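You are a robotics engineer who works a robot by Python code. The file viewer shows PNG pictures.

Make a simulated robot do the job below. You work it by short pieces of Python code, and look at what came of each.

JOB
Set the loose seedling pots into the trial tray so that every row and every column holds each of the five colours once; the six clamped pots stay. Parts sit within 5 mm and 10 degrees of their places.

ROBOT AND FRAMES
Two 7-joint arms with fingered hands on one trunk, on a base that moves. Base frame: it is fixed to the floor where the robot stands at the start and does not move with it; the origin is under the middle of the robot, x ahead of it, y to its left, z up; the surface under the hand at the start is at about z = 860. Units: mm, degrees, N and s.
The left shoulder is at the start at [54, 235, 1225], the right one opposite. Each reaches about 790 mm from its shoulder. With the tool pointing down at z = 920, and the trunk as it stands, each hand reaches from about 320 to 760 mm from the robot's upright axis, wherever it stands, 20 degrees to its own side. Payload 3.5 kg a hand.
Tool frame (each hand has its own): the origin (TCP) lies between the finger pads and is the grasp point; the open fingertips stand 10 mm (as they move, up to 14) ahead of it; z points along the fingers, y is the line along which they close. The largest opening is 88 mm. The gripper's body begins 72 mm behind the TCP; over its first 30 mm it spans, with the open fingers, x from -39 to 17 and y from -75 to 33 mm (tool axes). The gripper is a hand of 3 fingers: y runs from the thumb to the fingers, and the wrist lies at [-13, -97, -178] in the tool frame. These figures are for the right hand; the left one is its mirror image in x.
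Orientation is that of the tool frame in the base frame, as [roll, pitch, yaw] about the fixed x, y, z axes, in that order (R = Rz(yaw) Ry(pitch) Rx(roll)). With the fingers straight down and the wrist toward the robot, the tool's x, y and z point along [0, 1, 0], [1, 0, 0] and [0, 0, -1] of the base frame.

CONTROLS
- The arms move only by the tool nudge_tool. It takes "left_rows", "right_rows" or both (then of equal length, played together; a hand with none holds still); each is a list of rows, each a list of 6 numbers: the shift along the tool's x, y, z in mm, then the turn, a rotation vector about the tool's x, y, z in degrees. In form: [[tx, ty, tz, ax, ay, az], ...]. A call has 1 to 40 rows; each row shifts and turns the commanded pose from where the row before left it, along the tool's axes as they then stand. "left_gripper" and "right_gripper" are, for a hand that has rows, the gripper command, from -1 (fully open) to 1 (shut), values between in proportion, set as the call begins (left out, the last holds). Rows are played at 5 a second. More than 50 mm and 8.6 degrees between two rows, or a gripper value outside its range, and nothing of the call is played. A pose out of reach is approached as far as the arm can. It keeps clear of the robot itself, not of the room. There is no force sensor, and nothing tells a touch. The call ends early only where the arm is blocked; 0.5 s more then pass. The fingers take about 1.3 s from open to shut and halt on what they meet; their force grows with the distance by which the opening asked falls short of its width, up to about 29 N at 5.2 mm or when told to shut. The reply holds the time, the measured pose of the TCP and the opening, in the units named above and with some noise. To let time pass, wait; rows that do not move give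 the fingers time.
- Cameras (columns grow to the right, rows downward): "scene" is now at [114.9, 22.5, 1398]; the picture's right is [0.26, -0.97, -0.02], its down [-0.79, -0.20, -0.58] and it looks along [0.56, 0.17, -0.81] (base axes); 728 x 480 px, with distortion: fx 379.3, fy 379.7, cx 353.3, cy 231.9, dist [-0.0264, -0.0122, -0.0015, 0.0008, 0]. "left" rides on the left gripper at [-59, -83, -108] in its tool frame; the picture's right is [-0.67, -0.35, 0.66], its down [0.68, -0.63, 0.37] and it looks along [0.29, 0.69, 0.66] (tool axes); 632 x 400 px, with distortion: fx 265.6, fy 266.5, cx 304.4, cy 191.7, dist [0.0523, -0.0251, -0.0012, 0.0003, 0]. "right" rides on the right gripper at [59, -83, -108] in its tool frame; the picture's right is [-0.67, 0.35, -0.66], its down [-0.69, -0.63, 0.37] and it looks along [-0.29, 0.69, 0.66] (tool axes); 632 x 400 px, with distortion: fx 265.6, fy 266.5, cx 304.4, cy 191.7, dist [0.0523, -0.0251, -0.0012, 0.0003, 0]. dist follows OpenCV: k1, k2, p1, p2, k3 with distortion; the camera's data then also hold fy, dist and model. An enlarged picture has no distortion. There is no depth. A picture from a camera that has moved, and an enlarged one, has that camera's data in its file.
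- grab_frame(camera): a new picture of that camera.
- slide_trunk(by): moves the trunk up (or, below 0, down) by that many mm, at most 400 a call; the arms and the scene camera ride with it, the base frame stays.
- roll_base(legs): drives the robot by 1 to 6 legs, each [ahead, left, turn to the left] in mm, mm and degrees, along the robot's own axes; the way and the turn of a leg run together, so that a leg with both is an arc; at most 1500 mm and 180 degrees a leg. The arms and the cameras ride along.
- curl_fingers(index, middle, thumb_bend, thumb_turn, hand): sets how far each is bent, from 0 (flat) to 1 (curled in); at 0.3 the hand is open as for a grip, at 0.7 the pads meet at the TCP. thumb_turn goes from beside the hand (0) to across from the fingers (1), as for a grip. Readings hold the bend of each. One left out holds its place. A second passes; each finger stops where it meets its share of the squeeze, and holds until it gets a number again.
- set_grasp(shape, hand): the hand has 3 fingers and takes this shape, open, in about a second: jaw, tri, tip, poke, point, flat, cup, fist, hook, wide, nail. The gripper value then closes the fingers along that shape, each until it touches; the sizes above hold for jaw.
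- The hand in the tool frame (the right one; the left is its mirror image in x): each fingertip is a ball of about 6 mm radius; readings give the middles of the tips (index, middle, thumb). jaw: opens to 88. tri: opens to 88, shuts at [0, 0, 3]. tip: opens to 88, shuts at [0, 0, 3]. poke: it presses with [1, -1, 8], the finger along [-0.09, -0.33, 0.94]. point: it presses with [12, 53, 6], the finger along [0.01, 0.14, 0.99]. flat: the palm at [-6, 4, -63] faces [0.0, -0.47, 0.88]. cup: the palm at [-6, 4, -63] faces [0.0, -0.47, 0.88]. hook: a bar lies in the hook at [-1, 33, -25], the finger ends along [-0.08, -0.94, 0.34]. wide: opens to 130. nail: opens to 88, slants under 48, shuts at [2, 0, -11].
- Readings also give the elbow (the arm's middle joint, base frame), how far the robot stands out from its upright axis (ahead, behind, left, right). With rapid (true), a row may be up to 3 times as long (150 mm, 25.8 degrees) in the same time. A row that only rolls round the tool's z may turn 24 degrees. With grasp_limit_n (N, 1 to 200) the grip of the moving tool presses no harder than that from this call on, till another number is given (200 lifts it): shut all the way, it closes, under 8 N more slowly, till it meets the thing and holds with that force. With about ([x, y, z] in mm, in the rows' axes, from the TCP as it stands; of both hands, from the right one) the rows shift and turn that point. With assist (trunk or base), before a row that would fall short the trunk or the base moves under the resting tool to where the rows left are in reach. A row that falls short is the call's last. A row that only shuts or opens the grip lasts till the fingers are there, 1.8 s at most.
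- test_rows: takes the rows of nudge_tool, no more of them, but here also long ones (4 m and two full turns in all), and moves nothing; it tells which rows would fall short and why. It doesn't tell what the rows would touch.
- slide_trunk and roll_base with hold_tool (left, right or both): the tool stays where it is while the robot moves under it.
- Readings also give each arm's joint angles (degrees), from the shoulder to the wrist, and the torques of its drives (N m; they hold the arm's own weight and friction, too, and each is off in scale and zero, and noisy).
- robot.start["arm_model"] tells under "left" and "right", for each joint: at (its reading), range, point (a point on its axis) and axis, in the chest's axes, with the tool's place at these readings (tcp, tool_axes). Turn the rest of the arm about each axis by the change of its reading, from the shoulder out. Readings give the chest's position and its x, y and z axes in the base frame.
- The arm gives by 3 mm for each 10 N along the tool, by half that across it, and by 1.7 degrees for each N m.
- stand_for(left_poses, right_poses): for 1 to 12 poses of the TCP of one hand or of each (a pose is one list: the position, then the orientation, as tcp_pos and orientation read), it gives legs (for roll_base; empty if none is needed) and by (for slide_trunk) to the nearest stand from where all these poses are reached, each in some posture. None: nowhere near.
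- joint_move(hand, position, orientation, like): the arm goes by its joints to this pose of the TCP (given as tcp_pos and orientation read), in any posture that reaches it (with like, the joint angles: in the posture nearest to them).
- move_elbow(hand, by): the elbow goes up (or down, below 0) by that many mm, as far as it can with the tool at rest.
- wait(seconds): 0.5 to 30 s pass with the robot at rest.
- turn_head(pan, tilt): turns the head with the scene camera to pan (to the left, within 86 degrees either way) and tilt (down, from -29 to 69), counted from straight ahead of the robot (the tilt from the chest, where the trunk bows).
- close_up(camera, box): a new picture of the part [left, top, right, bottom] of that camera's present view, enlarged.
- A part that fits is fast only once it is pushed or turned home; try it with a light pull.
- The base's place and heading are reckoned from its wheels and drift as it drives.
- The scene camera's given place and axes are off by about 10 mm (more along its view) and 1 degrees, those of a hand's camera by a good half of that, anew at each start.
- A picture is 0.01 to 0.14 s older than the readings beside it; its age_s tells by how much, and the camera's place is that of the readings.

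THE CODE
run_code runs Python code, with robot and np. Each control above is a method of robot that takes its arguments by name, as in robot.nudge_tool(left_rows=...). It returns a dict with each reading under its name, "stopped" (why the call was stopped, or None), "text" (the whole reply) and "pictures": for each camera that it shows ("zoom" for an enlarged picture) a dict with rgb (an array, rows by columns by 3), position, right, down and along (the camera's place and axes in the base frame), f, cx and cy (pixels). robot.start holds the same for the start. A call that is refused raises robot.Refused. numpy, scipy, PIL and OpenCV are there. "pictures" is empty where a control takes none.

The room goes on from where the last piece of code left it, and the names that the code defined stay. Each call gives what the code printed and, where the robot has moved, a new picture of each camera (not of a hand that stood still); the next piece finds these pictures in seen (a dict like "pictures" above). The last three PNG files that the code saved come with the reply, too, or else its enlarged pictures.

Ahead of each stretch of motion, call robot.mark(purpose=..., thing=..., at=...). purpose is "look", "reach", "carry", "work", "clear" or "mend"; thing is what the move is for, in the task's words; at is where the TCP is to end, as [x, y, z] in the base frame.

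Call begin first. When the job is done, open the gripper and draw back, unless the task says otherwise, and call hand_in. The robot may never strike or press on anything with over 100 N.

Request:
begin()

```text
The code runs in /workdir/runs/start0.
clock: 0.0
left_tcp_pos: [486.3, 180.5, 1171.9]
left_orientation: [-179.9, -0.1, 90.0]
left_width: 87.4
left_shape: jaw
left_bend: [0.3, 0.3, 0.3, 0.97]
left_fingertips: [[-4.9, 49.0, 2.3], [9.1, 49.6, 3.0], [-0.2, -50.6, 0.8]]
left_joint angles: [83.7, 67.2, -49.8, 116.7, 107.0, -111.4, 101.8]
left_joint torques: [11.55, 4.17, 4.95, -1.53, -0.29, 0.03, -0.17]
left_elbow: [266.6, 445.9, 1267.6]
right_tcp_pos: [504.4, -243.5, 1146.9]
right_orientation: [-180.0, -0.1, 90.0]
right_width: 87.6
right_shape: jaw
right_bend: [0.3, 0.3, 0.3, 0.97]
right_fingertips: [[4.3, 49.4, 2.2], [-8.8, 49.7, 2.9], [0.2, -49.7, 1.4]]
right_joint angles: [136.2, 76.5, -127.2, 114.4, 99.9, -55.6, 79.4]
right_joint torques: [8.34, -0.79, 4.84, -1.73, 0.01, 0.02, -0.05]
right_elbow: [194.3, -432.8, 1412.8]
trunk travel left (down, up): [-287.0, 168.0]
robot x, y, heading: [2.7, -2.4, -0.4]
stands out: [569.0, 230.0, 510.0, 511.0]
chest position: [-4.1, 0.4, 1210.7]
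chest axes: [[0.9969, 0.0, -0.0788], [0.0, 1.0, 0.0001], [0.0788, -0.0001, 0.9969]]
head pan, tilt: [15.1, 50.1]
at 0 s; pictures: scene, right, left
```

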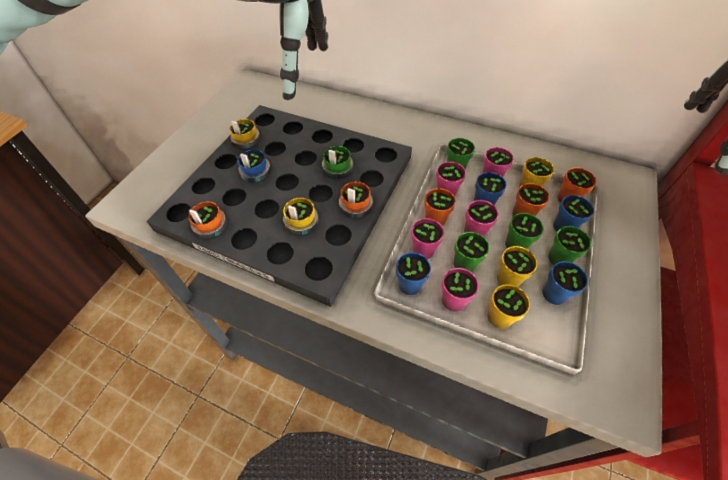

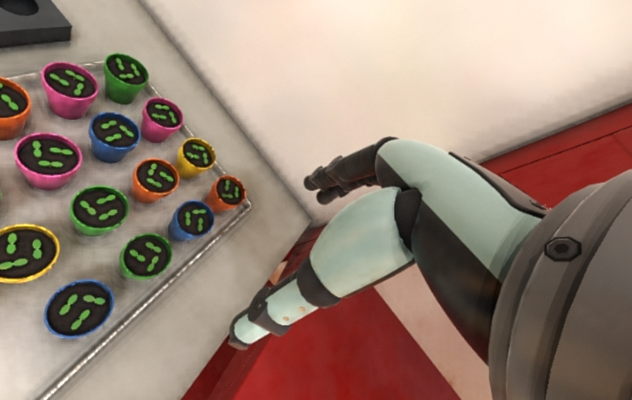

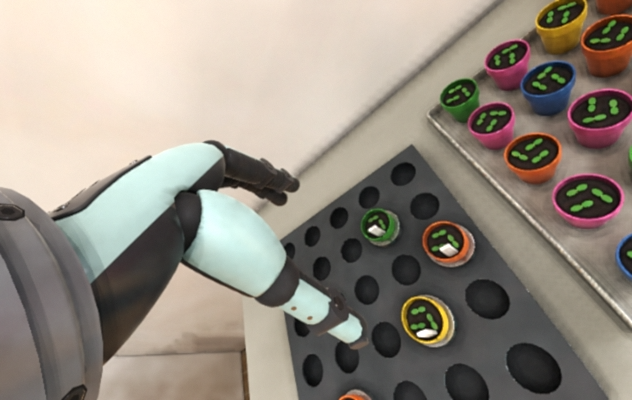

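```python
import numpy as np, cv2, json
from PIL import Image
print(robot.start.keys())
for k,v in robot.start['pictures'].items():
    print(k,{a:(b if a!='rgb' else b.shape) for a,b in v.items()})
print(robot.start['arm_model'])
a=robot.close_up(camera='scene',box=[130,90,430,320])
print(a['text']); print({k:(b if k!='rgb' else b.shape) for k,b in a['pictures']['zoom'].items()})
Z1=a['pictures']['zoom']
b=robot.close_up(camera='scene',box=[360,120,660,390])
Z2=b['pictures']['zoom']
print({k:(b if k!='rgb' else b.shape) for k,b in Z2.items()})
```

```text
dict_keys(['stopped', 'text', 'clock', 'left_tcp_pos', 'left_orientation', 'left_width', 'left_shape', 'left_bend', 'left_fingertips', 'left_joint angles', 'left_joint torques', 'left_elbow', 'right_tcp_pos', 'right_orientation', 'right_width', 'right_shape', 'right_bend', 'right_fingertips', 'right_joint angles', 'right_joint torques', 'right_elbow', 'trunk travel left (down, up)', 'robot x, y, heading', 'stands out', 'chest position', 'chest axes', 'head pan, tilt', 'pictures', 'arm_model'])
scene {'position': array([ 114.9,   22.5, 1398. ]), 'right': array([ 0.2602, -0.9653, -0.0206]), 'down': array([-0.7888, -0.2002, -0.5812]), 'along': array([ 0.5569,  0.1675, -0.8135]), 'f': 379.3, 'cx': 353.3, 'cy': 231.9, 'fy': 379.7, 'dist': array([-0.0264, -0.0122, -0.0015,  0.0008,  0.    ]), 'model': 'radial', 'age_s': 0.028, 'rgb': (480, 728, 3)}
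right {'position': array([ 421.5, -184. , 1254. ]), 'right': array([ 0.3489, -0.6708,  0.6544]), 'down': array([-0.6294, -0.685 , -0.3667]), 'along': array([ 0.6943, -0.284 , -0.6613]), 'f': 265.6, 'cx': 304.4, 'cy': 191.7, 'fy': 266.5, 'dist': array([ 0.0523, -0.0251, -0.0012,  0.0003,  0.    ]), 'model': 'radial', 'age_s': 0.035, 'rgb': (400, 632, 3)}
left {'position': array([ 402. ,  122.1, 1278.8]), 'right': array([-0.3477, -0.6703, -0.6555]), 'down': array([-0.6303,  0.6847, -0.3659]), 'along': array([ 0.6941,  0.286 , -0.6606]), 'f': 265.6, 'cx': 304.4, 'cy': 191.7, 'fy': 266.5, 'dist': array([ 0.0523, -0.0251, -0.0012,  0.0003,  0.    ]), 'model': 'radial', 'age_s': 0.04, 'rgb': (400, 632, 3)}
{'left': {'at': [83.67, 67.18, -49.78, 116.73, 107.03, -111.38, 101.79], 'range': [[-66.0, 170.0], [-23.0, 147.0], [-147.0, 147.0], [2.0, 144.0], [-164.0, 164.0], [-164.0, 164.0], [-172.0, 172.0]], 'point': [[36.7, 173.1, 1.0], [56.4, 235.3, 18.0], [114.1, 303.3, 32.5], [267.5, 443.5, 78.0], [319.4, 371.3, 114.2], [376.7, 194.5, 171.1], [413.2, 194.5, 130.0]], 'axis': [[0.0008, -0.9554, -0.2954], [0.1077, -0.2936, 0.9498], [-0.6385, -0.7527, -0.1603], [0.4098, -0.1563, -0.8987], [-0.2947, 0.9097, -0.2926], [-0.9661, 0.1761, -0.189], [-0.664, 0.0, 0.7477]], 'slides': [False, False, False, False, False, False, False], 'tcp': [487.6, 181.8, 1.6], 'tool_axes': [[-0.0007, 1.0, -0.0006], [0.9968, 0.0008, 0.0803], [0.0803, -0.0005, -0.9968]]}, 'right': {'at': [136.17, 76.53, -127.23, 114.4, 99.86, -55.61, 79.42], 'range': [[-66.0, 170.0], [-23.0, 147.0], [-147.0, 147.0], [2.0, 144.0], [-164.0, 164.0], [-164.0, 164.0], [-172.0, 172.0]], 'point': [[36.7, -172.9, 1.0], [50.4, -230.2, 33.8], [82.1, -294.6, 88.6], [182.6, -433.1, 215.2], [265.3, -385.8, 203.8], [398.3, -256.0, 147.0], [434.8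, -255.9, 105.9]], 'axis': [[-0.0008, -0.9553, 0.2956], [0.7231, -0.2047, -0.6597], [0.3515, -0.7131, 0.6066], [-0.2161, 0.5687, 0.7937], [0.6844, 0.668, -0.2923], [0.9685, -0.1597, 0.1913], [0.6643, 0.001, -0.7475]], 'slides': [False, False, False, False, False, False, False], 'tcp': [509.2, -243.0, -22.4], 'tool_axes': [[0.0004, 1.0, 0.0017], [0.9967, -0.0006, 0.0806], [0.0806, 0.0016, -0.9967]]}}
2.05 times; it has an f, cx and cy of its own
{'position': array([ 114.9,   22.5, 1398. ]), 'right': array([ 0.2602, -0.9653, -0.0206]), 'down': array([-0.7888, -0.2002, -0.5812]), 'along': array([ 0.5569,  0.1675, -0.8135]), 'f': 778.5, 'cx': 518.0, 'cy': 295.0, 'age_s': 0.028, 'rgb': (479, 728, 3)}
{'position': array([ 114.9,   22.5, 1398. ]), 'right': array([ 0.2602, -0.9653, -0.0206]), 'down': array([-0.7888, -0.2002, -0.5812]), 'along': array([ 0.5569,  0.1675, -0.8135]), 'f': 653.4, 'cx': 85.2, 'cy': 196.7, 'age_s': 0.028, 'rgb': (479, 728, 3)}
at 0 s; pictures: 002_zoom.png, 003_zoom.png
```

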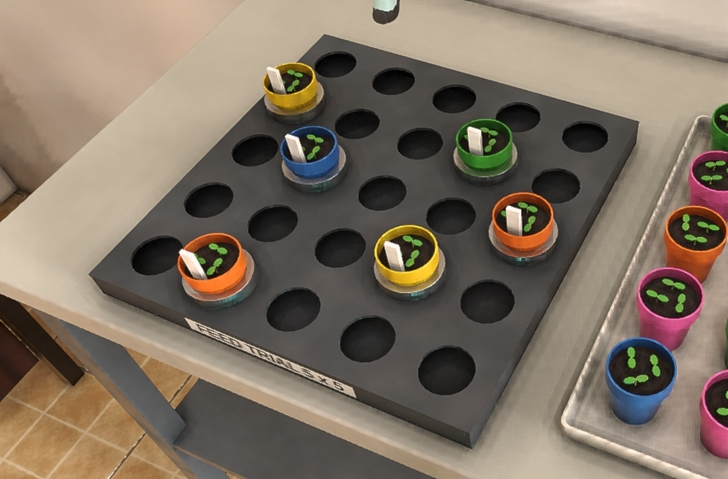

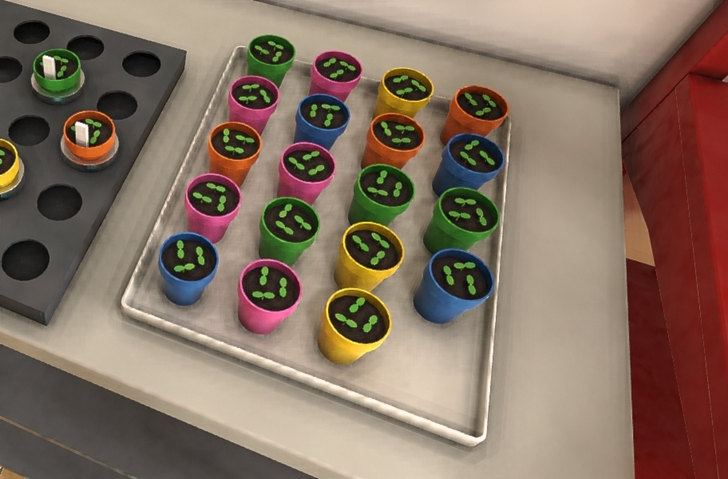

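```python
import pickle
def show(p,name):
    Image.fromarray(p['rgb']).save(name)
ZS={}
ZS['a']=robot.close_up(camera='scene',box=[380,230,500,330])['pictures']['zoom']
ZS['b']=robot.close_up(camera='scene',box=[260,170,390,290])['pictures']['zoom']
ZS['c']=robot.close_up(camera='scene',box=[140,170,280,290])['pictures']['zoom']
```

```text
at 0 s; pictures: 004_zoom.png, 005_zoom.png, 006_zoom.png
```

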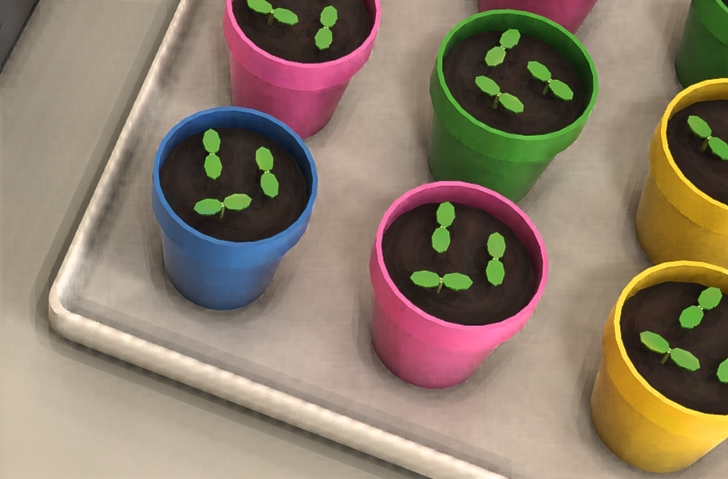

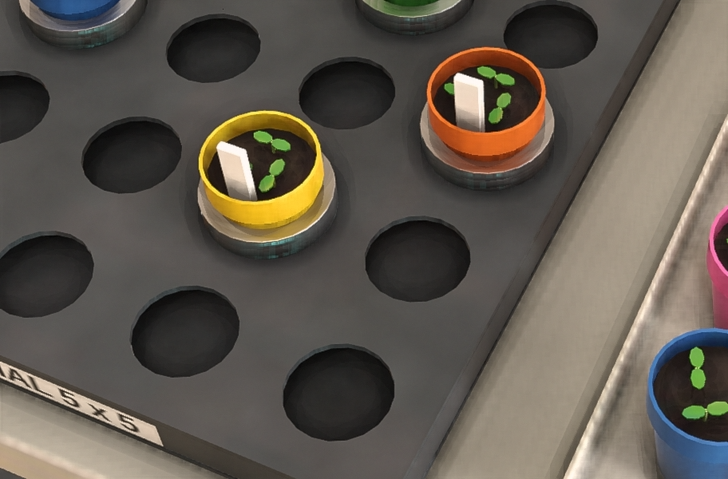

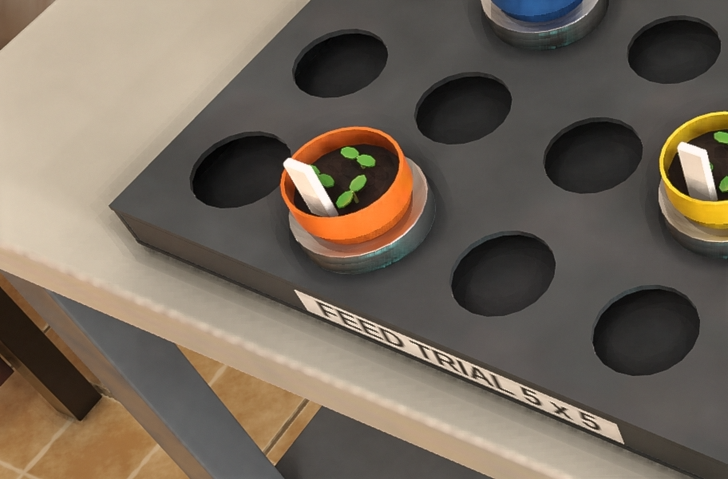

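```python
S0=robot.start['pictures']
ZL1=robot.close_up(camera='left',box=[270,130,590,400])['pictures']['zoom']
ZL2=robot.close_up(camera='left',box=[410,0,632,290])['pictures']['zoom']
ZR1=robot.close_up(camera='right',box=[0,40,270,350])['pictures']['zoom']
for z in (ZL1,ZL2,ZR1): print({k:(b if k!='rgb' else b.shape) for k,b in z.items()})
```

```text
{'position': array([ 402. ,  122.1, 1278.8]), 'right': array([-0.3477, -0.6703, -0.6555]), 'down': array([-0.6303,  0.6847, -0.3659]), 'along': array([ 0.6941,  0.286 , -0.6606]), 'f': 394.5, 'cx': 132.9, 'cy': 90.9, 'age_s': 0.04, 'rgb': (396, 632, 3)}
{'position': array([ 402. ,  122.1, 1278.8]), 'right': array([-0.3477, -0.6703, -0.6555]), 'down': array([-0.6303,  0.6847, -0.3659]), 'along': array([ 0.6941,  0.286 , -0.6606]), 'f': 367.4, 'cx': 167.2, 'cy': 261.7, 'age_s': 0.04, 'rgb': (396, 632, 3)}
{'position': array([ 421.5, -184. , 1254. ]), 'right': array([ 0.3489, -0.6708,  0.6544]), 'down': array([-0.6294, -0.685 , -0.3667]), 'along': array([ 0.6943, -0.284 , -0.6613]), 'f': 345.4, 'cx': 436.7, 'cy': 193.2, 'age_s': 0.035, 'rgb': (396, 632, 3)}
at 0 s; pictures: 007_zoom.png, 008_zoom.png, 009_zoom.png
```

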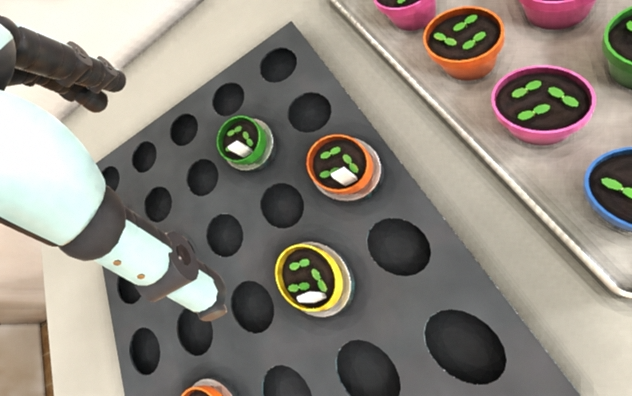

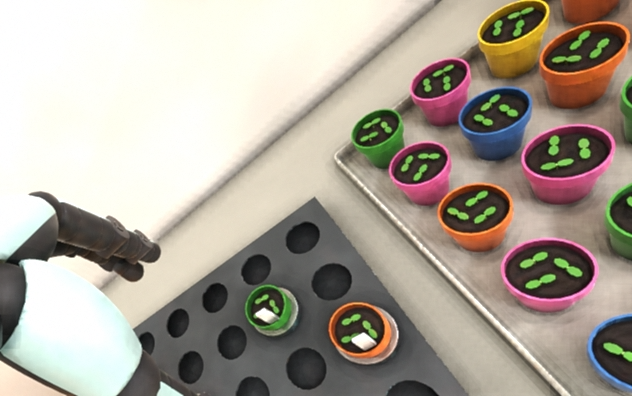

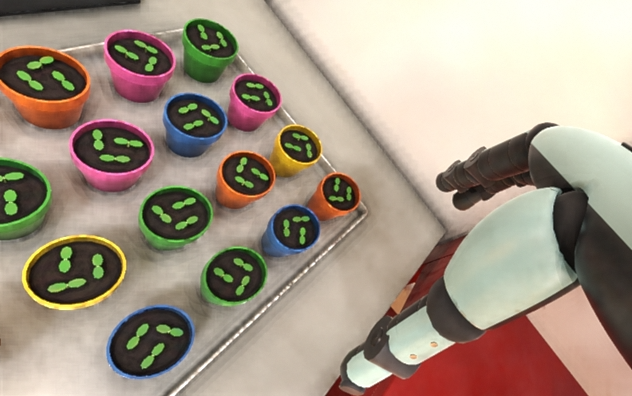

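```python
from scipy.spatial.transform import Rotation as Rot
from scipy.optimize import least_squares
from scipy import ndimage as ndi
def camR(c): return np.array([c['right'],c['down'],c['along']],float)
def proj(c,P):
    P=np.atleast_2d(np.asarray(P,float))
    q=(P-c['position'])@camR(c).T
    x=q[:,0]/q[:,2]; y=q[:,1]/q[:,2]
    if 'dist' in c and c['dist'] is not None:
        k1,k2,p1,p2,k3=c['dist']; r2=x*x+y*y
        s=1+k1*r2+k2*r2*r2+k3*r2**3
        x,y=x*s+2*p1*x*y+p2*(r2+2*x*x), y*s+p1*(r2+2*y*y)+2*p2*x*y
    return np.c_[c['f']*x+c['cx'],c.get('fy',c['f'])*y+c['cy']]
def ray(c,uv):
    uv=np.atleast_2d(np.asarray(uv,float))
    if 'dist' in c and c['dist'] is not None:
        K=np.array([[c['f'],0,c['cx']],[0,c.get('fy',c['f']),c['cy']],[0,0,1]])
        xy=cv2.undistortPoints(uv.reshape(-1,1,2),K,np.array(c['dist'])).reshape(-1,2)
    else:
        xy=np.c_[(uv[:,0]-c['cx'])/c['f'],(uv[:,1]-c['cy'])/c['f']]
    d=np.c_[xy,np.ones(len(xy))]@camR(c)
    return d/np.linalg.norm(d,axis=1,keepdims=True)
def onz(c,uv,z):
    d=ray(c,uv); t=(z-c['position'][2])/d[:,2]
    return c['position']+d*t[:,None]
def tri(obs):
    A=np.zeros((3,3));b=np.zeros(3)
    for c,uv in obs:
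        d=ray(c,uv)[0]; M=np.eye(3)-np.outer(d,d); A+=M; b+=M@c['position']
    P=np.linalg.solve(A,b)
    return P,[np.linalg.norm(np.cross(P-c['position'],ray(c,uv)[0])) for c,uv in obs]
np.set_printoptions(precision=1,suppress=True,linewidth=160)
ps={(4,0):(271,50),(4,1):(337,67),(4,2):(407,83),(4,3):(479,103),(3,0):(253,93),(3,1):(323,112),(3,2):(396,131),(3,3):(475,154),(2,0):(235,142),(2,1):(306,162),(2,2):(384,185),(2,3):(466,210),(1,0):(213,196),(1,1):(290,220),(1,2):(372,246),(1,3):(461,274),(0,0):(188,257),(0,1):(270,285),(0,2):(357,316)}
pcol={(4,0):'G',(4,1):'P',(4,2):'Y',(4,3):'O',(3,0):'P',(3,1):'B',(3,2):'O',(3,3):'B',(2,0):'O',(2,1):'P',(2,2):'G',(2,3):'G',(1,0):'P',(1,1):'G',(1,2):'Y',(1,3):'B',(0,0):'B',(0,1):'P',(0,2):'Y'}
pr={(2,0):(43,68),(3,0):(139,50),(4,0):(210,37),(4,1):(255,92),(3,1):(195,115),(2,1):(111,145),(4,2):(298,144),(3,2):(246,172),(2,2):(175,212),(4,3):(341,191),(3,3):(295,227),(2,3):(235,275),(1,2):(74,269),(1,3):(150,341)}
pl={(4,0):(377,127),(4,1):(441,79),(4,2):(514,21),(3,0):(420,163),(3,1):(496,110),(3,2):(585,47),(2,0):(476,208),(2,1):(568,150),(1,0):(550,269)}
for k in ps:
    o=[(Z2,ps[k])]
    if k in pr:o.append((ZR1,pr[k]))
    if k in pl:o.append((ZL2,pl[k]))
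    if len(o)>1:
        P,e=tri(o); print(k,P,np.array(e), tri(o[1:])[0] if len(o)==3 else '')
hs={(0,0):(157,255),(0,2):(293,309),(0,3):(367,339),(0,4):(447,370),(1,0):(208,200),(1,1):(272,223),(1,2):(340,247),(1,4):(487,301),(2,0):(255,150),(2,2):(382,192),(2,3):(450,215),(3,1):(357,124),(3,2):(419,143),(3,4):(556,186),(4,0):(335,64),(4,1):(393,81),(4,2):(454,98),(4,3):(518,117),(4,4):(585,136)}
hl={(4,4):(278,64),(4,3):(228,99),(4,2):(183,129),(4,1):(144,156),(3,4):(309,112),(3,2):(202,177),(3,1):(158,203),(2,3):(282,205),(2,2):(224,235),(1,4):(399,246),(1,2):(252,306),(0,4):(465,346),(1,0):(144,351)}
for k in hl:
    P,e=tri([(Z1,hs[k]),(ZL1,hl[k])]); print('h',k,P,np.array(e))
fixed={(0,1):'O',(1,3):'Y',(2,1):'B',(2,4):'O',(3,0):'Y',(3,3):'G'}
import itertools
sols=[]
def solve(g,cells):
    if not cells: sols.append(dict(g)); return
    r,c=cells[0]
    for col in 'OYBGP':
        if all(g.get((r,j))!=col for j in range(5)) and all(g.get((i,c))!=col for i in range(5)):
            g[(r,c)]=col; solve(g,cells[1:]); del g[(r,c)]
solve(dict(fixed),[(r,c) for r in range(5) for c in range(5) if (r,c) not in fixed])
print(len(sols))
for s in sols[:20]:
    print(' / '.join(''.join(s[(r,c)] for c in range(5)) for r in range(5)))
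```

```text
(4, 0) [691.3 -18.  915.4] [7.5 4.9 3. ] [691.2 -16.2 920.8]
(4, 1) [680.2 -86.6 914.9] [7.3 4.7 2.9] [680.1 -83.7 919.7]
(4, 2) [ 670.1 -155.7  915.6] [6.5 4.  3.4] [ 669.7 -152.1  919.7]
(4, 3) [ 657.9 -225.2  916.1] [5.8 5.8] 
(3, 0) [623.4  -6.6 914.5] [7.9 5.8 2.5] [623.5  -4.9 921. ]
(3, 1) [613.2 -76.6 913.2] [7.2 4.9 2.9] [613.2 -73.8 918.8]
(3, 2) [ 602.3 -145.1  914.7] [7.2 5.  3.1] [ 602.1 -141.2  920.5]
(3, 3) [ 587.1 -215.   917.1] [6.6 6.6] 
(2, 0) [555.5   3.5 913.6] [9.4 7.8 2.1] [556.3   5.5 921.9]
(2, 1) [544.7 -65.5 913.2] [7.1 5.  3.5] [545.2 -63.1 920.2]
(2, 2) [ 530.8 -134.7  915.1] [6.1 6.1] 
(2, 3) [ 520.8 -204.9  912.5] [5.8 5.8] 
(1, 0) [493.1   8.6 891.3] [1. 1.] 
(1, 2) [ 462.3 -124.8  913.5] [6.7 6.7] 
(1, 3) [ 451.  -194.6  914.4] [7. 7.] 
h (4, 4) [699.4 119.9 849.2] [1.6 1.6]
h (4, 3) [717.3 196.  842.2] [0.8 0.8]
h (4, 2) [737.4 274.3 835.1] [0.1 0.1]
h (4, 1) [754.3 352.6 829.9] [0.3 0.3]
h (3, 4) [625.2 133.1 848.3] [0.7 0.7]
h (3, 2) [654.8 284.6 842.5] [0.2 0.2]
h (3, 1) [672.5 361.9 836.2] [0.5 0.5]
h (2, 3) [562.1 219.9 851.5] [0.6 0.6]
h (2, 2) [576.6 295.  848.5] [0.6 0.6]
h (1, 4) [473.7 157.6 855.8] [0.6 0.6]
h (1, 2) [501.3 306.4 851.1] [0.4 0.4]
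h (0, 4) [400.2 170.  856.5] [0. 0.]
h (1, 0) [527.7 456.7 847.4] [1.7 1.7]
1
POGBY / OGBYP / GBYPO / YPOGB / BYPOG
at 0 s; pictures: none, as the robot has not moved
```

```python
import time
SOL=sols[0]
def samp(img,uv):
    return np.stack([ndi.map_coordinates(img[...,k],[uv[:,1],uv[:,0]],order=1,mode='nearest') for k in range(3)],-1)
def circ(C,r,th):
    return np.c_[C[0]+r*np.cos(th),C[1]+r*np.sin(th),np.full(len(th),C[2])]
def rect(c,C,half=35,res=0.2):
    n=int(2*half/res)
    g=(np.arange(n)-n/2+.5)*res
    # image: up=+x, left=+y
    X=C[0]-g[:,None]+0*g[None,:]; Y=C[1]-g[None,:]+0*g[:,None]
    uv=proj(c,np.c_[X.ravel(),Y.ravel(),np.full(X.size,C[2])])
    return cv2.remap(c['rgb'],uv[:,0].reshape(n,n).astype(np.float32),uv[:,1].reshape(n,n).astype(np.float32),cv2.INTER_LINEAR)
im=rect(Z1,(540,270,885),half=240,res=0.5); Image.fromarray(im).save('r1.png')
im=rect(Z2,(540,-90,915),half=240,res=0.5); Image.fromarray(im).save('r2.png')
for k in hs: print(k,onz(Z1,hs[k],885)[0])
for k in ps: print(k,onz(Z2,ps[k],915)[0])
```

```text
(0, 0) [430.9 437.  885. ]
(0, 2) [408.1 300.3 885. ]
(0, 3) [396.2 231.6 885. ]
(0, 4) [385.2 162.2 885. ]
(1, 0) [498.8 425.1 885. ]
(1, 1) [487.9 356.9 885. ]
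(1, 2) [477.3 288.3 885. ]
(1, 4) [454.2 150.8 885. ]
(2, 0) [567.4 412.5 885. ]
(2, 2) [545.9 276.3 885. ]
(2, 3) [534.6 208.3 885. ]
(3, 1) [624.  331.9 885. ]
(3, 2) [613.5 264.8 885. ]
(3, 4) [590.8 126.4 885. ]
(4, 0) [703.4 388.4 885. ]
(4, 1) [692.2 320.3 885. ]
(4, 2) [682.2 252.1 885. ]
(4, 3) [670.6 183.3 885. ]
(4, 4) [660.2 114.8 885. ]
(4, 0) [681.4 -21.  915. ]
(4, 1) [671.6 -90.2 915. ]
(4, 2) [ 664.6 -160.1  915. ]
(4, 3) [ 652.7 -228.3  915. ]
(3, 0) [612.8  -9.8 915. ]
(3, 1) [603.2 -79.8 915. ]
(3, 2) [ 594.8 -149.   915. ]
(3, 3) [ 583.1 -219.8  915. ]
(2, 0) [543.3  -0.8 915. ]
(2, 1) [535.  -68.1 915. ]
(2, 2) [ 525.1 -138.2  915. ]
(2, 3) [ 514.3 -207.7  915. ]
(1, 0) [474.8  10.  915. ]
(1, 1) [465.6 -59.2 915. ]
(1, 2) [ 455.9 -128.8  915. ]
(1, 3) [ 446.2 -199.7  915. ]
(0, 0) [406.3  20.9 915. ]
(0, 1) [396.7 -48.8 915. ]
(0, 2) [ 386.1 -118.3  915. ]
at 0 s; pictures: r1.png, r2.png
```

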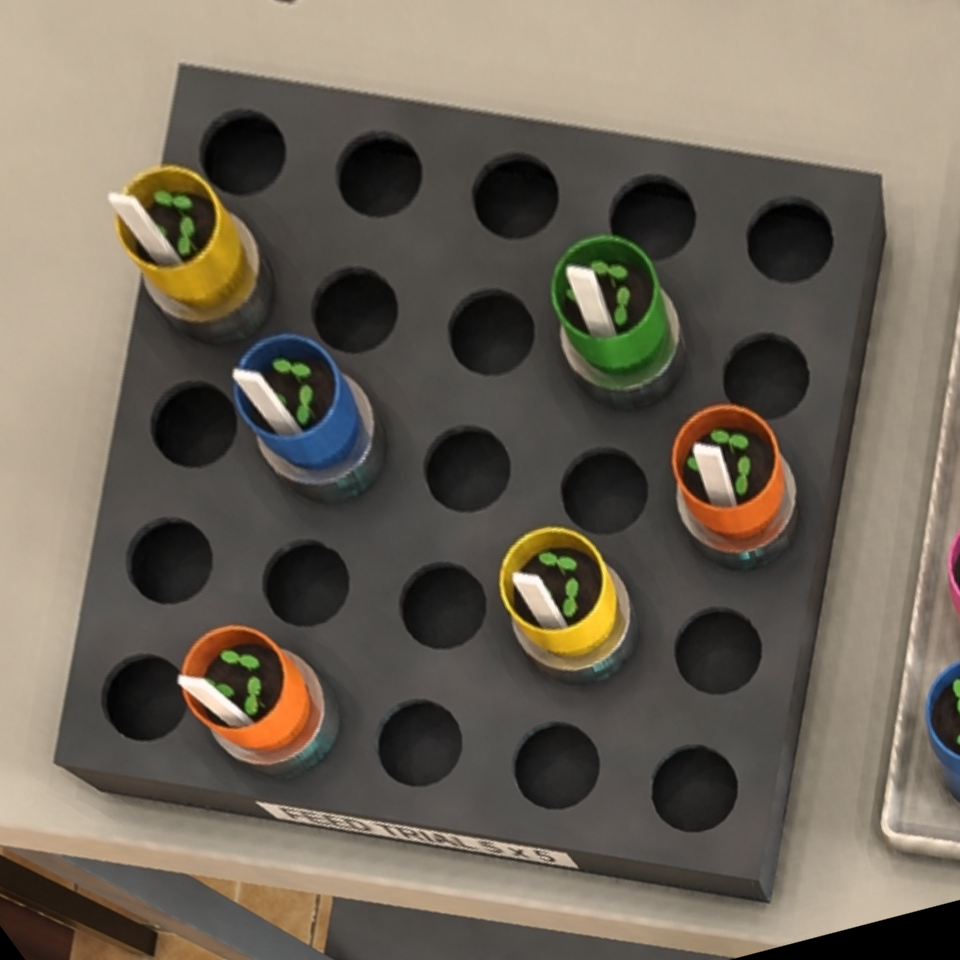

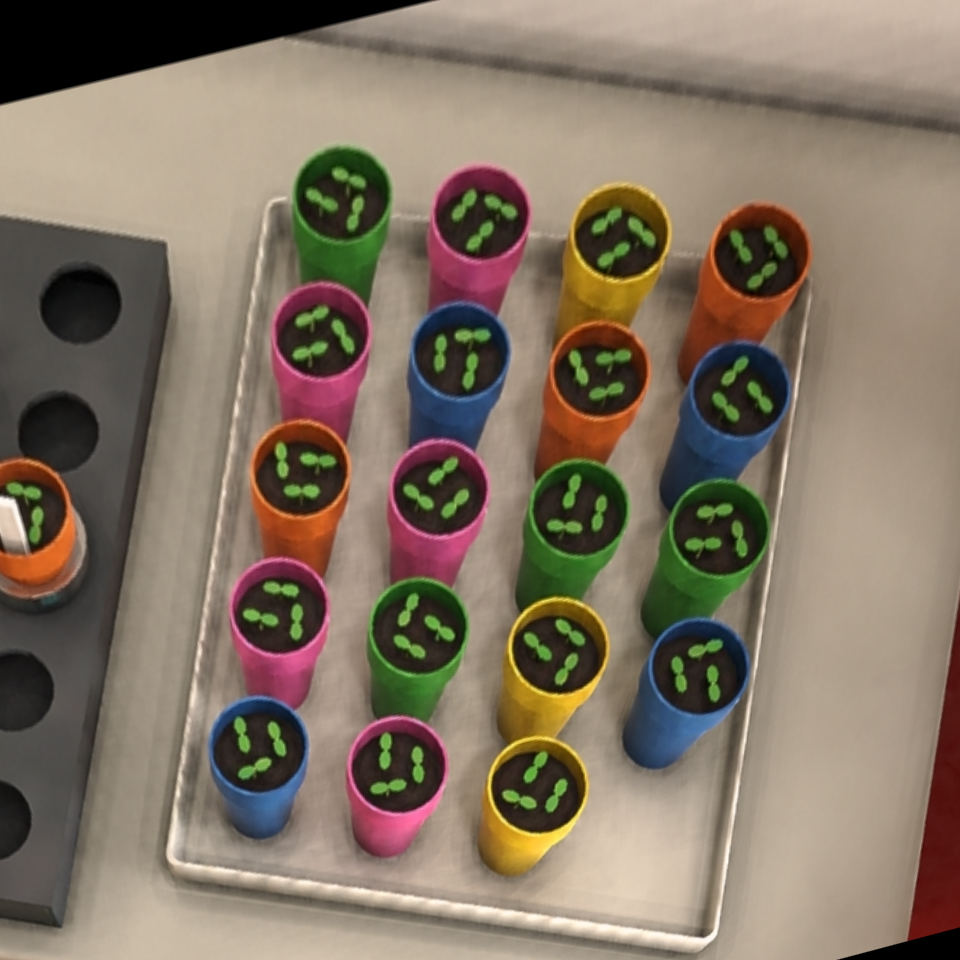

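```python
def zoom_at(camname,cfull,P,half_mm=45,maxf=6):
    P=np.asarray(P,float)
    uv=proj(cfull,P)[0]; H,W=cfull['rgb'].shape[:2]
    pts=proj(cfull,circ(P,half_mm,np.linspace(0,6.28,12)))
    l,t=pts.min(0); r,b=pts.max(0)
    l=max(l,0);t=max(t,0);r=min(r,W);b=min(b,H)
    if r-l<8 or b-t<8: return None
    return robot.close_up(camera=camname,box=[int(l),int(t),int(np.ceil(r)),int(np.ceil(b))])['pictures']['zoom']
def polar(c,C,rs,th):
    P=np.stack([C[0]+rs[None,:]*np.cos(th)[:,None],C[1]+rs[None,:]*np.sin(th)[:,None],np.full((len(th),len(rs)),C[2])],-1)
    uv=proj(c,P.reshape(-1,3))
    H,W=c['rgb'].shape[:2]
    ok=((uv[:,0]>1)&(uv[:,0]<W-2)&(uv[:,1]>1)&(uv[:,1]<H-2)).reshape(len(th),len(rs)).all(1)
    img=c.get('_s')
    if img is None:
        img=cv2.GaussianBlur(c['rgb'].astype(np.float32),(0,0),1.0); c['_s']=img
    return samp(img,uv).reshape(len(th),len(rs),3),ok
def fitcirc(pts,rfix=None,C0=None,r0=21):
    def f(p):
        r=rfix if rfix is not None else p[2]
        return np.hypot(pts[:,0]-p[0],pts[:,1]-p[1])-r
    s=least_squares(f,[C0[0],C0[1],r0],loss='cauchy',f_scale=0.3)
    return s.x,f(s.x)
def hole_edges(c,C,r=21.0,win=(5,2.0,1.2)):
    C=np.array(C,float); th=np.radians(np.arange(0,360,5.))
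    for w in win:
        rs=np.arange(r-w-1.5,r+w+1.5,0.1)
        p,ok=polar(c,C,rs,th); g=np.log(p.sum(-1)+15)
        gr=ndi.gaussian_filter1d(g,2.0,axis=1,order=1)
        sat=(p.max(-1)-p.min(-1)).max(1); ok&=(sat<30)&(p.max((1,2))<150)
        re=np.full(len(th),np.nan)
        for i in range(len(th)):
            if not ok[i]: continue
            x=gr[i]; m=x[15:-15].max()
            if m<0.008: continue
            idx=[j for j in range(15,len(x)-15) if x[j]>=x[j-1] and x[j]>x[j+1] and x[j]>0.35*m and x[j]>0.008]
            if idx: re[i]=rs[idx[-1]]
        v=~np.isnan(re)
        if v.sum()<20: return None
        pts=np.c_[C[0]+re*np.cos(th),C[1]+re*np.sin(th),np.full(len(th),C[2])][v]
        x,e=fitcirc(pts,None,C,r); C[:2]=x[:2]; r=x[2]
    g=np.abs(e)<0.7
    return dict(C=C.copy(),r=r,pts=pts[g],rms=np.sqrt(np.mean(e[g]**2)),n=g.sum())
def rim_edges(c,C,ro=24.8,ri=23.3,win=(4,2,1.2)):
    C=np.array(C,float); th=np.radians(np.arange(0,360,5.)); sc=1.0
    for w in win:
        d=C[:2]-c['position'][:2]; a0=np.arctan2(d[1],d[0]); cs=np.cos(th-a0)
        far=cs>0.1; near=cs<-0.35
        r0=np.where(far,ro,ri)*sc
        out=[];typ=[]
        for sel,rr,t in ((far,ro*sc,0),(near,ri*sc,1)):
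            rs=np.arange(rr-w-1.0,rr+w+1.0,0.1)
            p,ok=polar(c,C,rs,th[sel])
            chroma=p.max(-1)-p.min(-1)
            if t==0:
                gr=np.linalg.norm(ndi.gaussian_filter1d(p-p.mean(-1,keepdims=True),2.0,axis=1,order=1),axis=-1)
            else:
                gr=ndi.gaussian_filter1d(p.max(-1),2.0,axis=1,order=1)
            for i,a in enumerate(th[sel]):
                if not ok[i]: continue
                x=gr[i][10:-10]; j=np.argmax(x)
                if x[j]<1.5 or j==0 or j==len(x)-1: continue
                r=rs[10+j]; out.append([C[0]+r*np.cos(a),C[1]+r*np.sin(a),C[2]]); typ.append(t)
        pts=np.array(out);typ=np.array(typ)
        if len(pts)<20 or (typ==0).sum()<6 or (typ==1).sum()<6: return None
        f=lambda p:np.hypot(pts[:,0]-p[0],pts[:,1]-p[1])-np.where(typ==0,ro,ri)*p[2]
        s=least_squares(f,[C[0],C[1],sc],loss='cauchy',f_scale=0.3); C[:2]=s.x[:2]; sc=s.x[2]; e=f(s.x)
    g=np.abs(e)<0.7
    return dict(C=C.copy(),r=sc*ro,pts=pts[g],typ=typ[g],rms=np.sqrt(np.mean(e[g]**2)),n=g.sum())
def tile(c,res,half=32,px=160):
    im=rect(c,res['C'],half,2*half/px).copy()
    for p in res['pts']:
        u=(res['C'][1]-p[1])/(2*half)*px+px/2-.5; v=(res['C'][0]-p[0])/(2*half)*px+px/2-.5
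        cv2.circle(im,(int(round(u)),int(round(v))),0,(255,0,0),-1)
    return im[:px,:px]
def mosaic(ts,n=8,name='m.png'):
    ts=list(ts)
    if not ts: return
    h,w=ts[0].shape[:2]
    ts=[cv2.resize(t,(w,h)) for t in ts]
    while len(ts)%n: ts.append(np.zeros_like(ts[0]))
    Image.fromarray(np.vstack([np.hstack(ts[i:i+n]) for i in range(0,len(ts),n)])).save(name)
OBS=[]  # dict(view,kind,key,xy(normalised),typ)
VIEWS={}
def normxy(c,pts):
    q=(pts-c['position'])@camR(c).T; return q[:,:2]/q[:,2:]
def addobs(view,kind,key,c,res):
    OBS.append(dict(view=view,kind=kind,key=key,xy=normxy(c,res['pts']),typ=res.get('typ')))
ts=[]
for cam,hsrc,hz,psrc,pz in (('scene',hs,Z1,ps,Z2),('left',hl,ZL1,pl,ZL2),('right',{},None,pr,ZR1)):
    cf=S0[cam]; view=cam+'0'
    VIEWS[view]=dict(cam=cam,position=cf['position'].copy(),R=camR(cf),stand=0)
    for k in hsrc:
        C=onz(hz,hsrc[k],884)[0]; z=zoom_at(cam,cf,C)
        r=hole_edges(z,C)
        if r is None: print(cam,'h',k,'none'); continue
        print(cam,'h',k,r['C'],round(r['r'],2),r['n'],round(r['rms'],2)); addobs(view,'hole',k,z,r); ts.append(tile(z,r))
    for k in psrc:
        C=onz(pz,psrc[k],917)[0]; z=zoom_at(cam,cf,C)
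        r=rim_edges(z,C)
        if r is None: print(cam,'p',k,'none'); continue
        print(cam,'p',k,r['C'],round(r['r'],2),r['n'],round(r['rms'],2)); addobs(view,'pot',k,z,r); ts.append(tile(z,r))
mosaic(ts,10)
```

```text
scene h (0, 0) [431.5 438.  884. ] 21.73 59 0.16
scene h (0, 2) [409. 301. 884.] 21.82 67 0.15
scene h (0, 3) [397.6 232.1 884. ] 21.88 66 0.13
scene h (0, 4) [386.1 163.  884. ] 21.94 64 0.15
scene h (1, 0) [500.1 425.7 884. ] 21.67 72 0.19
scene h (1, 1) [488.9 357.3 884. ] 21.73 72 0.17
scene h (1, 2) [477.6 288.8 884. ] 21.82 72 0.13
scene h (1, 4) [455.1 151.  884. ] 21.91 71 0.18
scene h (2, 0) [568.3 413.3 884. ] 21.63 68 0.18
scene h (2, 2) [546.2 276.6 884. ] 21.76 72 0.14
scene h (2, 3) [535.1 207.9 884. ] 21.81 72 0.17
scene h (3, 1) [625.5 332.8 884. ] 21.67 71 0.16
scene h (3, 2) [614.5 264.4 884. ] 21.71 72 0.18
scene h (3, 4) [592.4 126.9 884. ] 21.82 60 0.17
scene h (4, 0) [704.4 388.8 884. ] 21.54 68 0.18
scene h (4, 1) [693.5 320.7 884. ] 21.6 72 0.18
scene h (4, 2) [682.7 252.3 884. ] 21.66 72 0.17
scene h (4, 3) [671.8 183.7 884. ] 21.67 56 0.15
scene h (4, 4) [660.8 115.  884. ] 21.78 72 0.2
scene p (4, 0) [679.8 -21.4 917. ] 24.59 61 0.15
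scene p (4, 1) [670.2 -90.6 917. ] 24.69 62 0.15
scene p (4, 2) [ 660.8 -160.1  917. ] 24.72 62 0.19
scene p (4, 3) [ 651.1 -229.7  917. ] 24.81 60 0.18
scene p (3, 0) [611.6 -11.  917. ] 24.67 62 0.14
scene p (3, 1) [601.9 -80.3 917. ] 24.72 62 0.15
scene p (3, 2) [ 592.1 -149.8  917. ] 24.82 60 0.13
scene p (3, 3) [ 582.4 -219.5  917. ] 24.91 62 0.15
scene p (2, 0) [543.   -0.6 917. ] 24.74 62 0.12
scene p (2, 1) [533.3 -69.9 917. ] 24.81 62 0.12
scene p (2, 2) [ 523.4 -139.5  917. ] 24.88 62 0.12
scene p (2, 3) [ 513.6 -209.2  917. ] 24.91 60 0.14
scene p (1, 0) [474.4   9.9 917. ] 24.8 62 0.12
scene p (1, 1) [464.5 -59.5 917. ] 24.85 62 0.1
scene p (1, 2) [ 454.5 -129.1  917. ] 24.94 62 0.09
scene p (1, 3) [ 444.6 -199.1  917. ] 24.99 62 0.13
scene p (0, 0) [405.5  20.4 917. ] 24.85 60 0.09
scene p (0, 1) [395.5 -49.  917. ] 24.93 61 0.09
scene p (0, 2) [ 385.4 -118.7  917. ] 24.98 62 0.09
left h (4, 4) [676.3 119.9 884. ] 21.81 67 0.15
left h (4, 3) [688.  188.5 884. ] 21.8 71 0.18
left h (4, 2) [699.7 257.2 884. ] 21.77 71 0.13
left h (4, 1) [711.5 325.7 884. ] 21.72 70 0.11
left h (3, 4) [607.5 131.9 884. ] 21.82 70 0.15
left h (3, 2) [631.2 269.2 884. ] 21.75 72 0.17
left h (3, 1) [642.9 337.7 884. ] 21.74 72 0.13
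left h (2, 3) [550.7 212.6 884. ] 21.77 72 0.17
left h (2, 2) [562.5 281.1 884. ] 21.76 72 0.12
left h (1, 4) [469.7 155.7 884. ] 21.58 72 0.14
left h (1, 2) [493.9 293.1 884. ] 21.73 70 0.16
left h (0, 4) [401.2 167.6 884. ] 21.62 72 0.12
left h (1, 0) [517.6 430.  884. ] 21.71 70 0.11
left p (4, 0) [694.6 -15.6 917. ] 24.62 60 0.06
left p (4, 1) [684.3 -84.3 917. ] 24.66 62 0.07
left p (4, 2) [ 673.9 -153.1  917. ] 24.69 60 0.07
left p (3, 0) [626.2  -5.  917. ] 24.68 60 0.06
left p (3, 1) [615.7 -73.6 917. ] 24.69 62 0.07
left p (3, 2) [ 605.3 -142.5  917. ] 24.74 59 0.07
left p (2, 0) [557.7   5.6 917. ] 24.66 62 0.06
left p (2, 1) [547.2 -63.1 917. ] 24.7 62 0.06
left p (1, 0) [489.2  16.1 917. ] 24.67 61 0.06
right p (2, 0) none
right p (3, 0) [626.2  -5.8 917. ] 24.75 62 0.08
right p (4, 0) [695.2 -16.4 917. ] 24.8 62 0.07
right p (4, 1) [684.3 -85.1 917. ] 24.79 61 0.07
right p (3, 1) [615.3 -74.6 917. ] 24.74 61 0.06
right p (2, 1) [546.6 -63.9 917. ] 24.68 62 0.07
right p (4, 2) [ 673.3 -153.8  917. ] 24.75 62 0.06
right p (3, 2) [ 604.5 -143.1  917. ] 24.72 62 0.06
right p (2, 2) [ 535.7 -132.4  917. ] 24.65 61 0.06
right p (4, 3) [ 662.5 -222.5  917. ] 24.75 62 0.07
right p (3, 3) [ 593.6 -211.6  917. ] 24.69 62 0.07
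right p (2, 3) [ 524.9 -200.9  917. ] 24.62 62 0.06
right p (1, 2) [ 467.3 -121.7  917. ] 24.59 62 0.06
right p (1, 3) [ 456.5 -190.1  917. ] 24.56 60 0.06
at 0 s; pictures: m.png
```

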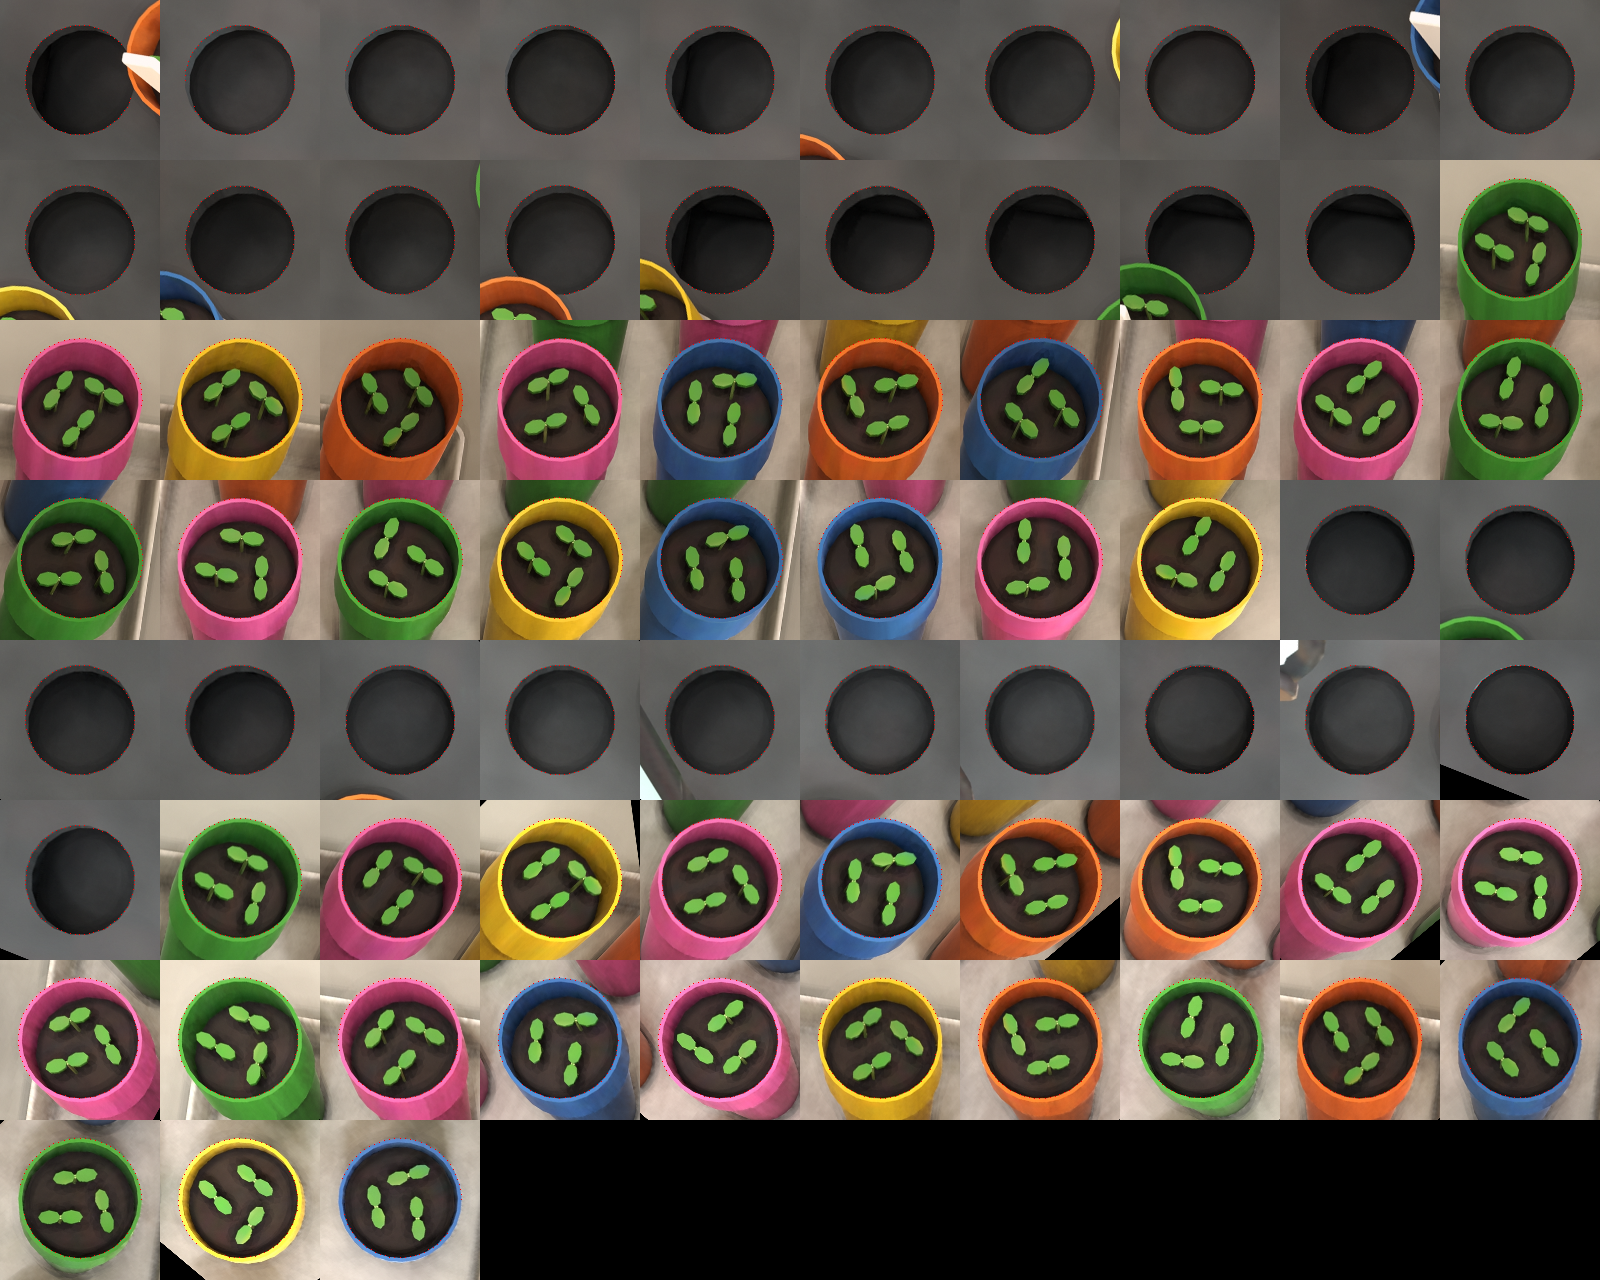

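```python
np.set_printoptions(precision=2,suppress=True,linewidth=160)
PK=sorted(ps)
def holepos(G,k):
    x,y,yaw,z,pitch=G; a=np.radians(yaw)
    u=np.array([np.cos(a),np.sin(a)]); v=np.array([np.sin(a),-np.cos(a)])
    return np.r_[np.array([x,y])+pitch*((k[0]-2)*u+(k[1]-2)*v),z]
def corr(position,R,mount,noise=np.zeros(6),stand=np.zeros(3)):
    m=mount+noise
    p=position+m[:3]@R
    R2=Rot.from_rotvec(np.radians(m[3:])).as_matrix().T@R
    Rz=Rot.from_euler('z',stand[2],degrees=True).as_matrix()
    return Rz@p+np.r_[stand[:2],0],R2@Rz.T
def bundle(verbose=True,fixpitch=None):
    vs=list(VIEWS); cams=['scene','left','right']
    stands=sorted({VIEWS[v]['stand'] for v in vs}-{0})
    def unpack(x):
        d={}; i=0
        d['mount']={c:x[i+6*j:i+6*j+6] for j,c in enumerate(cams)}; i+=18
        d['noise']={v:x[i+6*j:i+6*j+6] for j,v in enumerate(vs)}; i+=6*len(vs)
        d['stand']={s:x[i+3*j:i+3*j+3] for j,s in enumerate(stands)}; d['stand'][0]=np.zeros(3); i+=3*len(stands)
        d['G']=x[i:i+5]; i+=5
        d['rh'],d['ro'],d['ri'],d['zp']=x[i:i+4]; i+=4
        d['P']={k:x[i+2*j:i+2*j+2] for j,k in enumerate(PK)}
        return d
    x0=np.r_[np.zeros(18+6*len(vs)+3*len(stands)),560,281,-9,884,70,21.8,24.8,23.3,917,np.concatenate([onz(Z2,ps[k],917)[0][:2]+[12,5] for k in PK])]
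    def res(x,detail=False):
        d=unpack(x); out=[]; det=[]
        pose={v:corr(VIEWS[v]['position'],VIEWS[v]['R'],d['mount'][VIEWS[v]['cam']],d['noise'][v],d['stand'][VIEWS[v]['stand']]) for v in vs}
        for o in OBS:
            p,R=pose[o['view']]
            if o['kind']=='hole': C=holepos(d['G'],o['key']); r=d['rh']
            else: C=np.r_[d['P'][o['key']],d['zp']]; r=np.where(o['typ']==0,d['ro'],d['ri'])
            dd=np.c_[o['xy'],np.ones(len(o['xy']))]@R
            q=p+dd*((C[2]-p[2])/dd[:,2])[:,None]
            e=np.hypot(q[:,0]-C[0],q[:,1]-C[1])-r
            out.append(e/0.6); det.append((o['view'],o['kind'],o['key'],np.sqrt(np.mean(e**2))))
        for c in cams:
            sg=np.r_[6,6,10,.6,.6,.6] if c=='scene' else np.r_[3.5,3.5,6,.35,.35,.35]
            out.append(d['mount'][c]/sg)
        for v in vs: out.append(d['noise'][v]/np.r_[.5,.5,.5,.1,.1,.1])
        for s in stands: out.append(d['stand'][s]/np.r_[6,6,.7])
        if fixpitch: out.append([(d['G'][4]-fixpitch)/0.02])
        return det if detail else np.concatenate(out)
    s=least_squares(res,x0,x_scale='jac')
    d=unpack(s.x); cov=np.linalg.inv(s.jac.T@s.jac); sd=unpack(np.sqrt(np.diag(cov)))
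    if verbose:
        print('G',d['G'],'+-',sd['G']); print('rh,ro,ri,zp',np.r_[d['rh'],d['ro'],d['ri'],d['zp']],sd['zp'])
        for c in cams: print(c,d['mount'][c],sd['mount'][c])
        for st in stands: print('stand',st,d['stand'][st],sd['stand'][st])
        for v in vs: print(v,'noise',d['noise'][v])
        det=res(s.x,True); print('rms',np.mean([t[3] for t in det]),'worst',sorted(det,key=lambda t:-t[3])[:3])
        print('P00',d['P'][(0,0)],sd['P'][(0,0)],'P43',d['P'][(4,3)])
    return d
B=bundle()
print([np.round(np.linalg.norm(B['P'][(i,j)]-B['P'][(i+1,j)]),2) for i in range(1,4) for j in range(4)])
B=bundle(fixpitch=70)
def fix(c,cam,stand=0,noise=np.zeros(6)):
    c2={k:v for k,v in c.items()}
    p,R=corr(c['position'],camR(c),B['mount'][cam],noise,B['stand'].get(stand,np.zeros(3)))
    c2['position']=p;c2['right'],c2['down'],c2['along']=R
    return c2
sc=fix(S0['scene'],'scene')
print('table corners',onz(sc,[(88,214),(244,69),(657,169),(660,456)],860))
print('legs',onz(sc,[(232,355)],0), 'base',onz(sc,[(290,435),(240,478),(480,478),(340,436)],250))
```

```text
G [ 289.11   48.61   -9.54 1283.14    0.  ] +- [ 622.07 1755.19  191.38    3.18    0.06]
rh,ro,ri,zp [ 132.51  173.03  173.03 1283.1 ] 3.174072249104442
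scene [  1.09  30.57 118.83  -0.    -0.     0.  ] [6.   5.58 5.15 0.6  0.6  0.6 ]
left [-1.53 -0.86 -4.53 -0.   -0.    0.  ] [3.27 3.43 4.7  0.35 0.35 0.35]
right [ 10.18  -5.71 -30.24  -0.    -0.    -0.  ] [3.27 3.43 4.7  0.35 0.35 0.35]
scene0 noise [ 0.01  0.21  0.3  -0.   -0.    0.  ]
left0 noise [-0.03 -0.02 -0.03 -0.   -0.    0.  ]
right0 noise [ 0.21 -0.12 -0.21 -0.   -0.   -0.  ]
rms 0.0026115706037583937 worst [('right0', 'pot', (4, 2), np.float64(0.010738649247616203)), ('scene0', 'pot', (4, 2), np.float64(0.009400687380221841)), ('right0', 'pot', (3, 0), np.float64(0.008586225859592178))]
P00 [322.86 -15.02] [1449.47 4775.51] P43 [317.31 -30.75]
[np.float64(0.01), np.float64(8.52), np.float64(0.03), np.float64(0.03), np.float64(0.02), np.float64(0.01), np.float64(0.01), np.float64(0.03), np.float64(0.01), np.float64(0.01), np.float64(0.01), np.float64(0.03)]
G [560.4  282.89  -9.93 883.69  70.  ] +- [3.3  2.47 0.23 3.08 0.02]
rh,ro,ri,zp [ 21.87  24.9   23.36 913.73] 3.08448895026261
scene [-0.68 -2.11 10.92  0.75 -0.18  0.36] [2.63 2.43 3.65 0.1  0.16 0.21]
left [ 0.92  1.52 -2.65 -0.01 -0.14  0.17] [2.42 2.43 3.62 0.17 0.13 0.17]
right [ 1.54 -0.34 -0.43 -0.25 -0.27 -0.24] [2.46 2.47 3.59 0.17 0.14 0.17]
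scene0 noise [-0.   -0.01  0.03  0.02 -0.01  0.01]
left0 noise [ 0.02  0.03 -0.02 -0.   -0.01  0.01]
right0 noise [ 0.03 -0.01 -0.   -0.02 -0.02 -0.02]
rms 0.11126153868566249 worst [('left0', 'hole', (1, 4), np.float64(0.32432097826998674)), ('left0', 'hole', (0, 4), np.float64(0.25185118646271987)), ('scene0', 'hole', (4, 4), np.float64(0.21081141173175577))]
P00 [417.79  26.94] [3.07 2.38] P43 [ 662.35 -223.63]
table corners [[ 416.15  633.83  860.  ]
 [ 933.53  549.94  860.  ]
 [ 784.3  -400.9   860.  ]
 [ 255.04 -312.83  860.  ]]
legs [[441.57 617.49   0.  ]] base [[ 222.74  261.82  250.  ]
 [  93.04  352.27  250.  ]
 [ 250.36 -241.76  250.  ]
 [ 255.42  129.93  250.  ]]
at 0 s; pictures: none, as the robot has not moved
```

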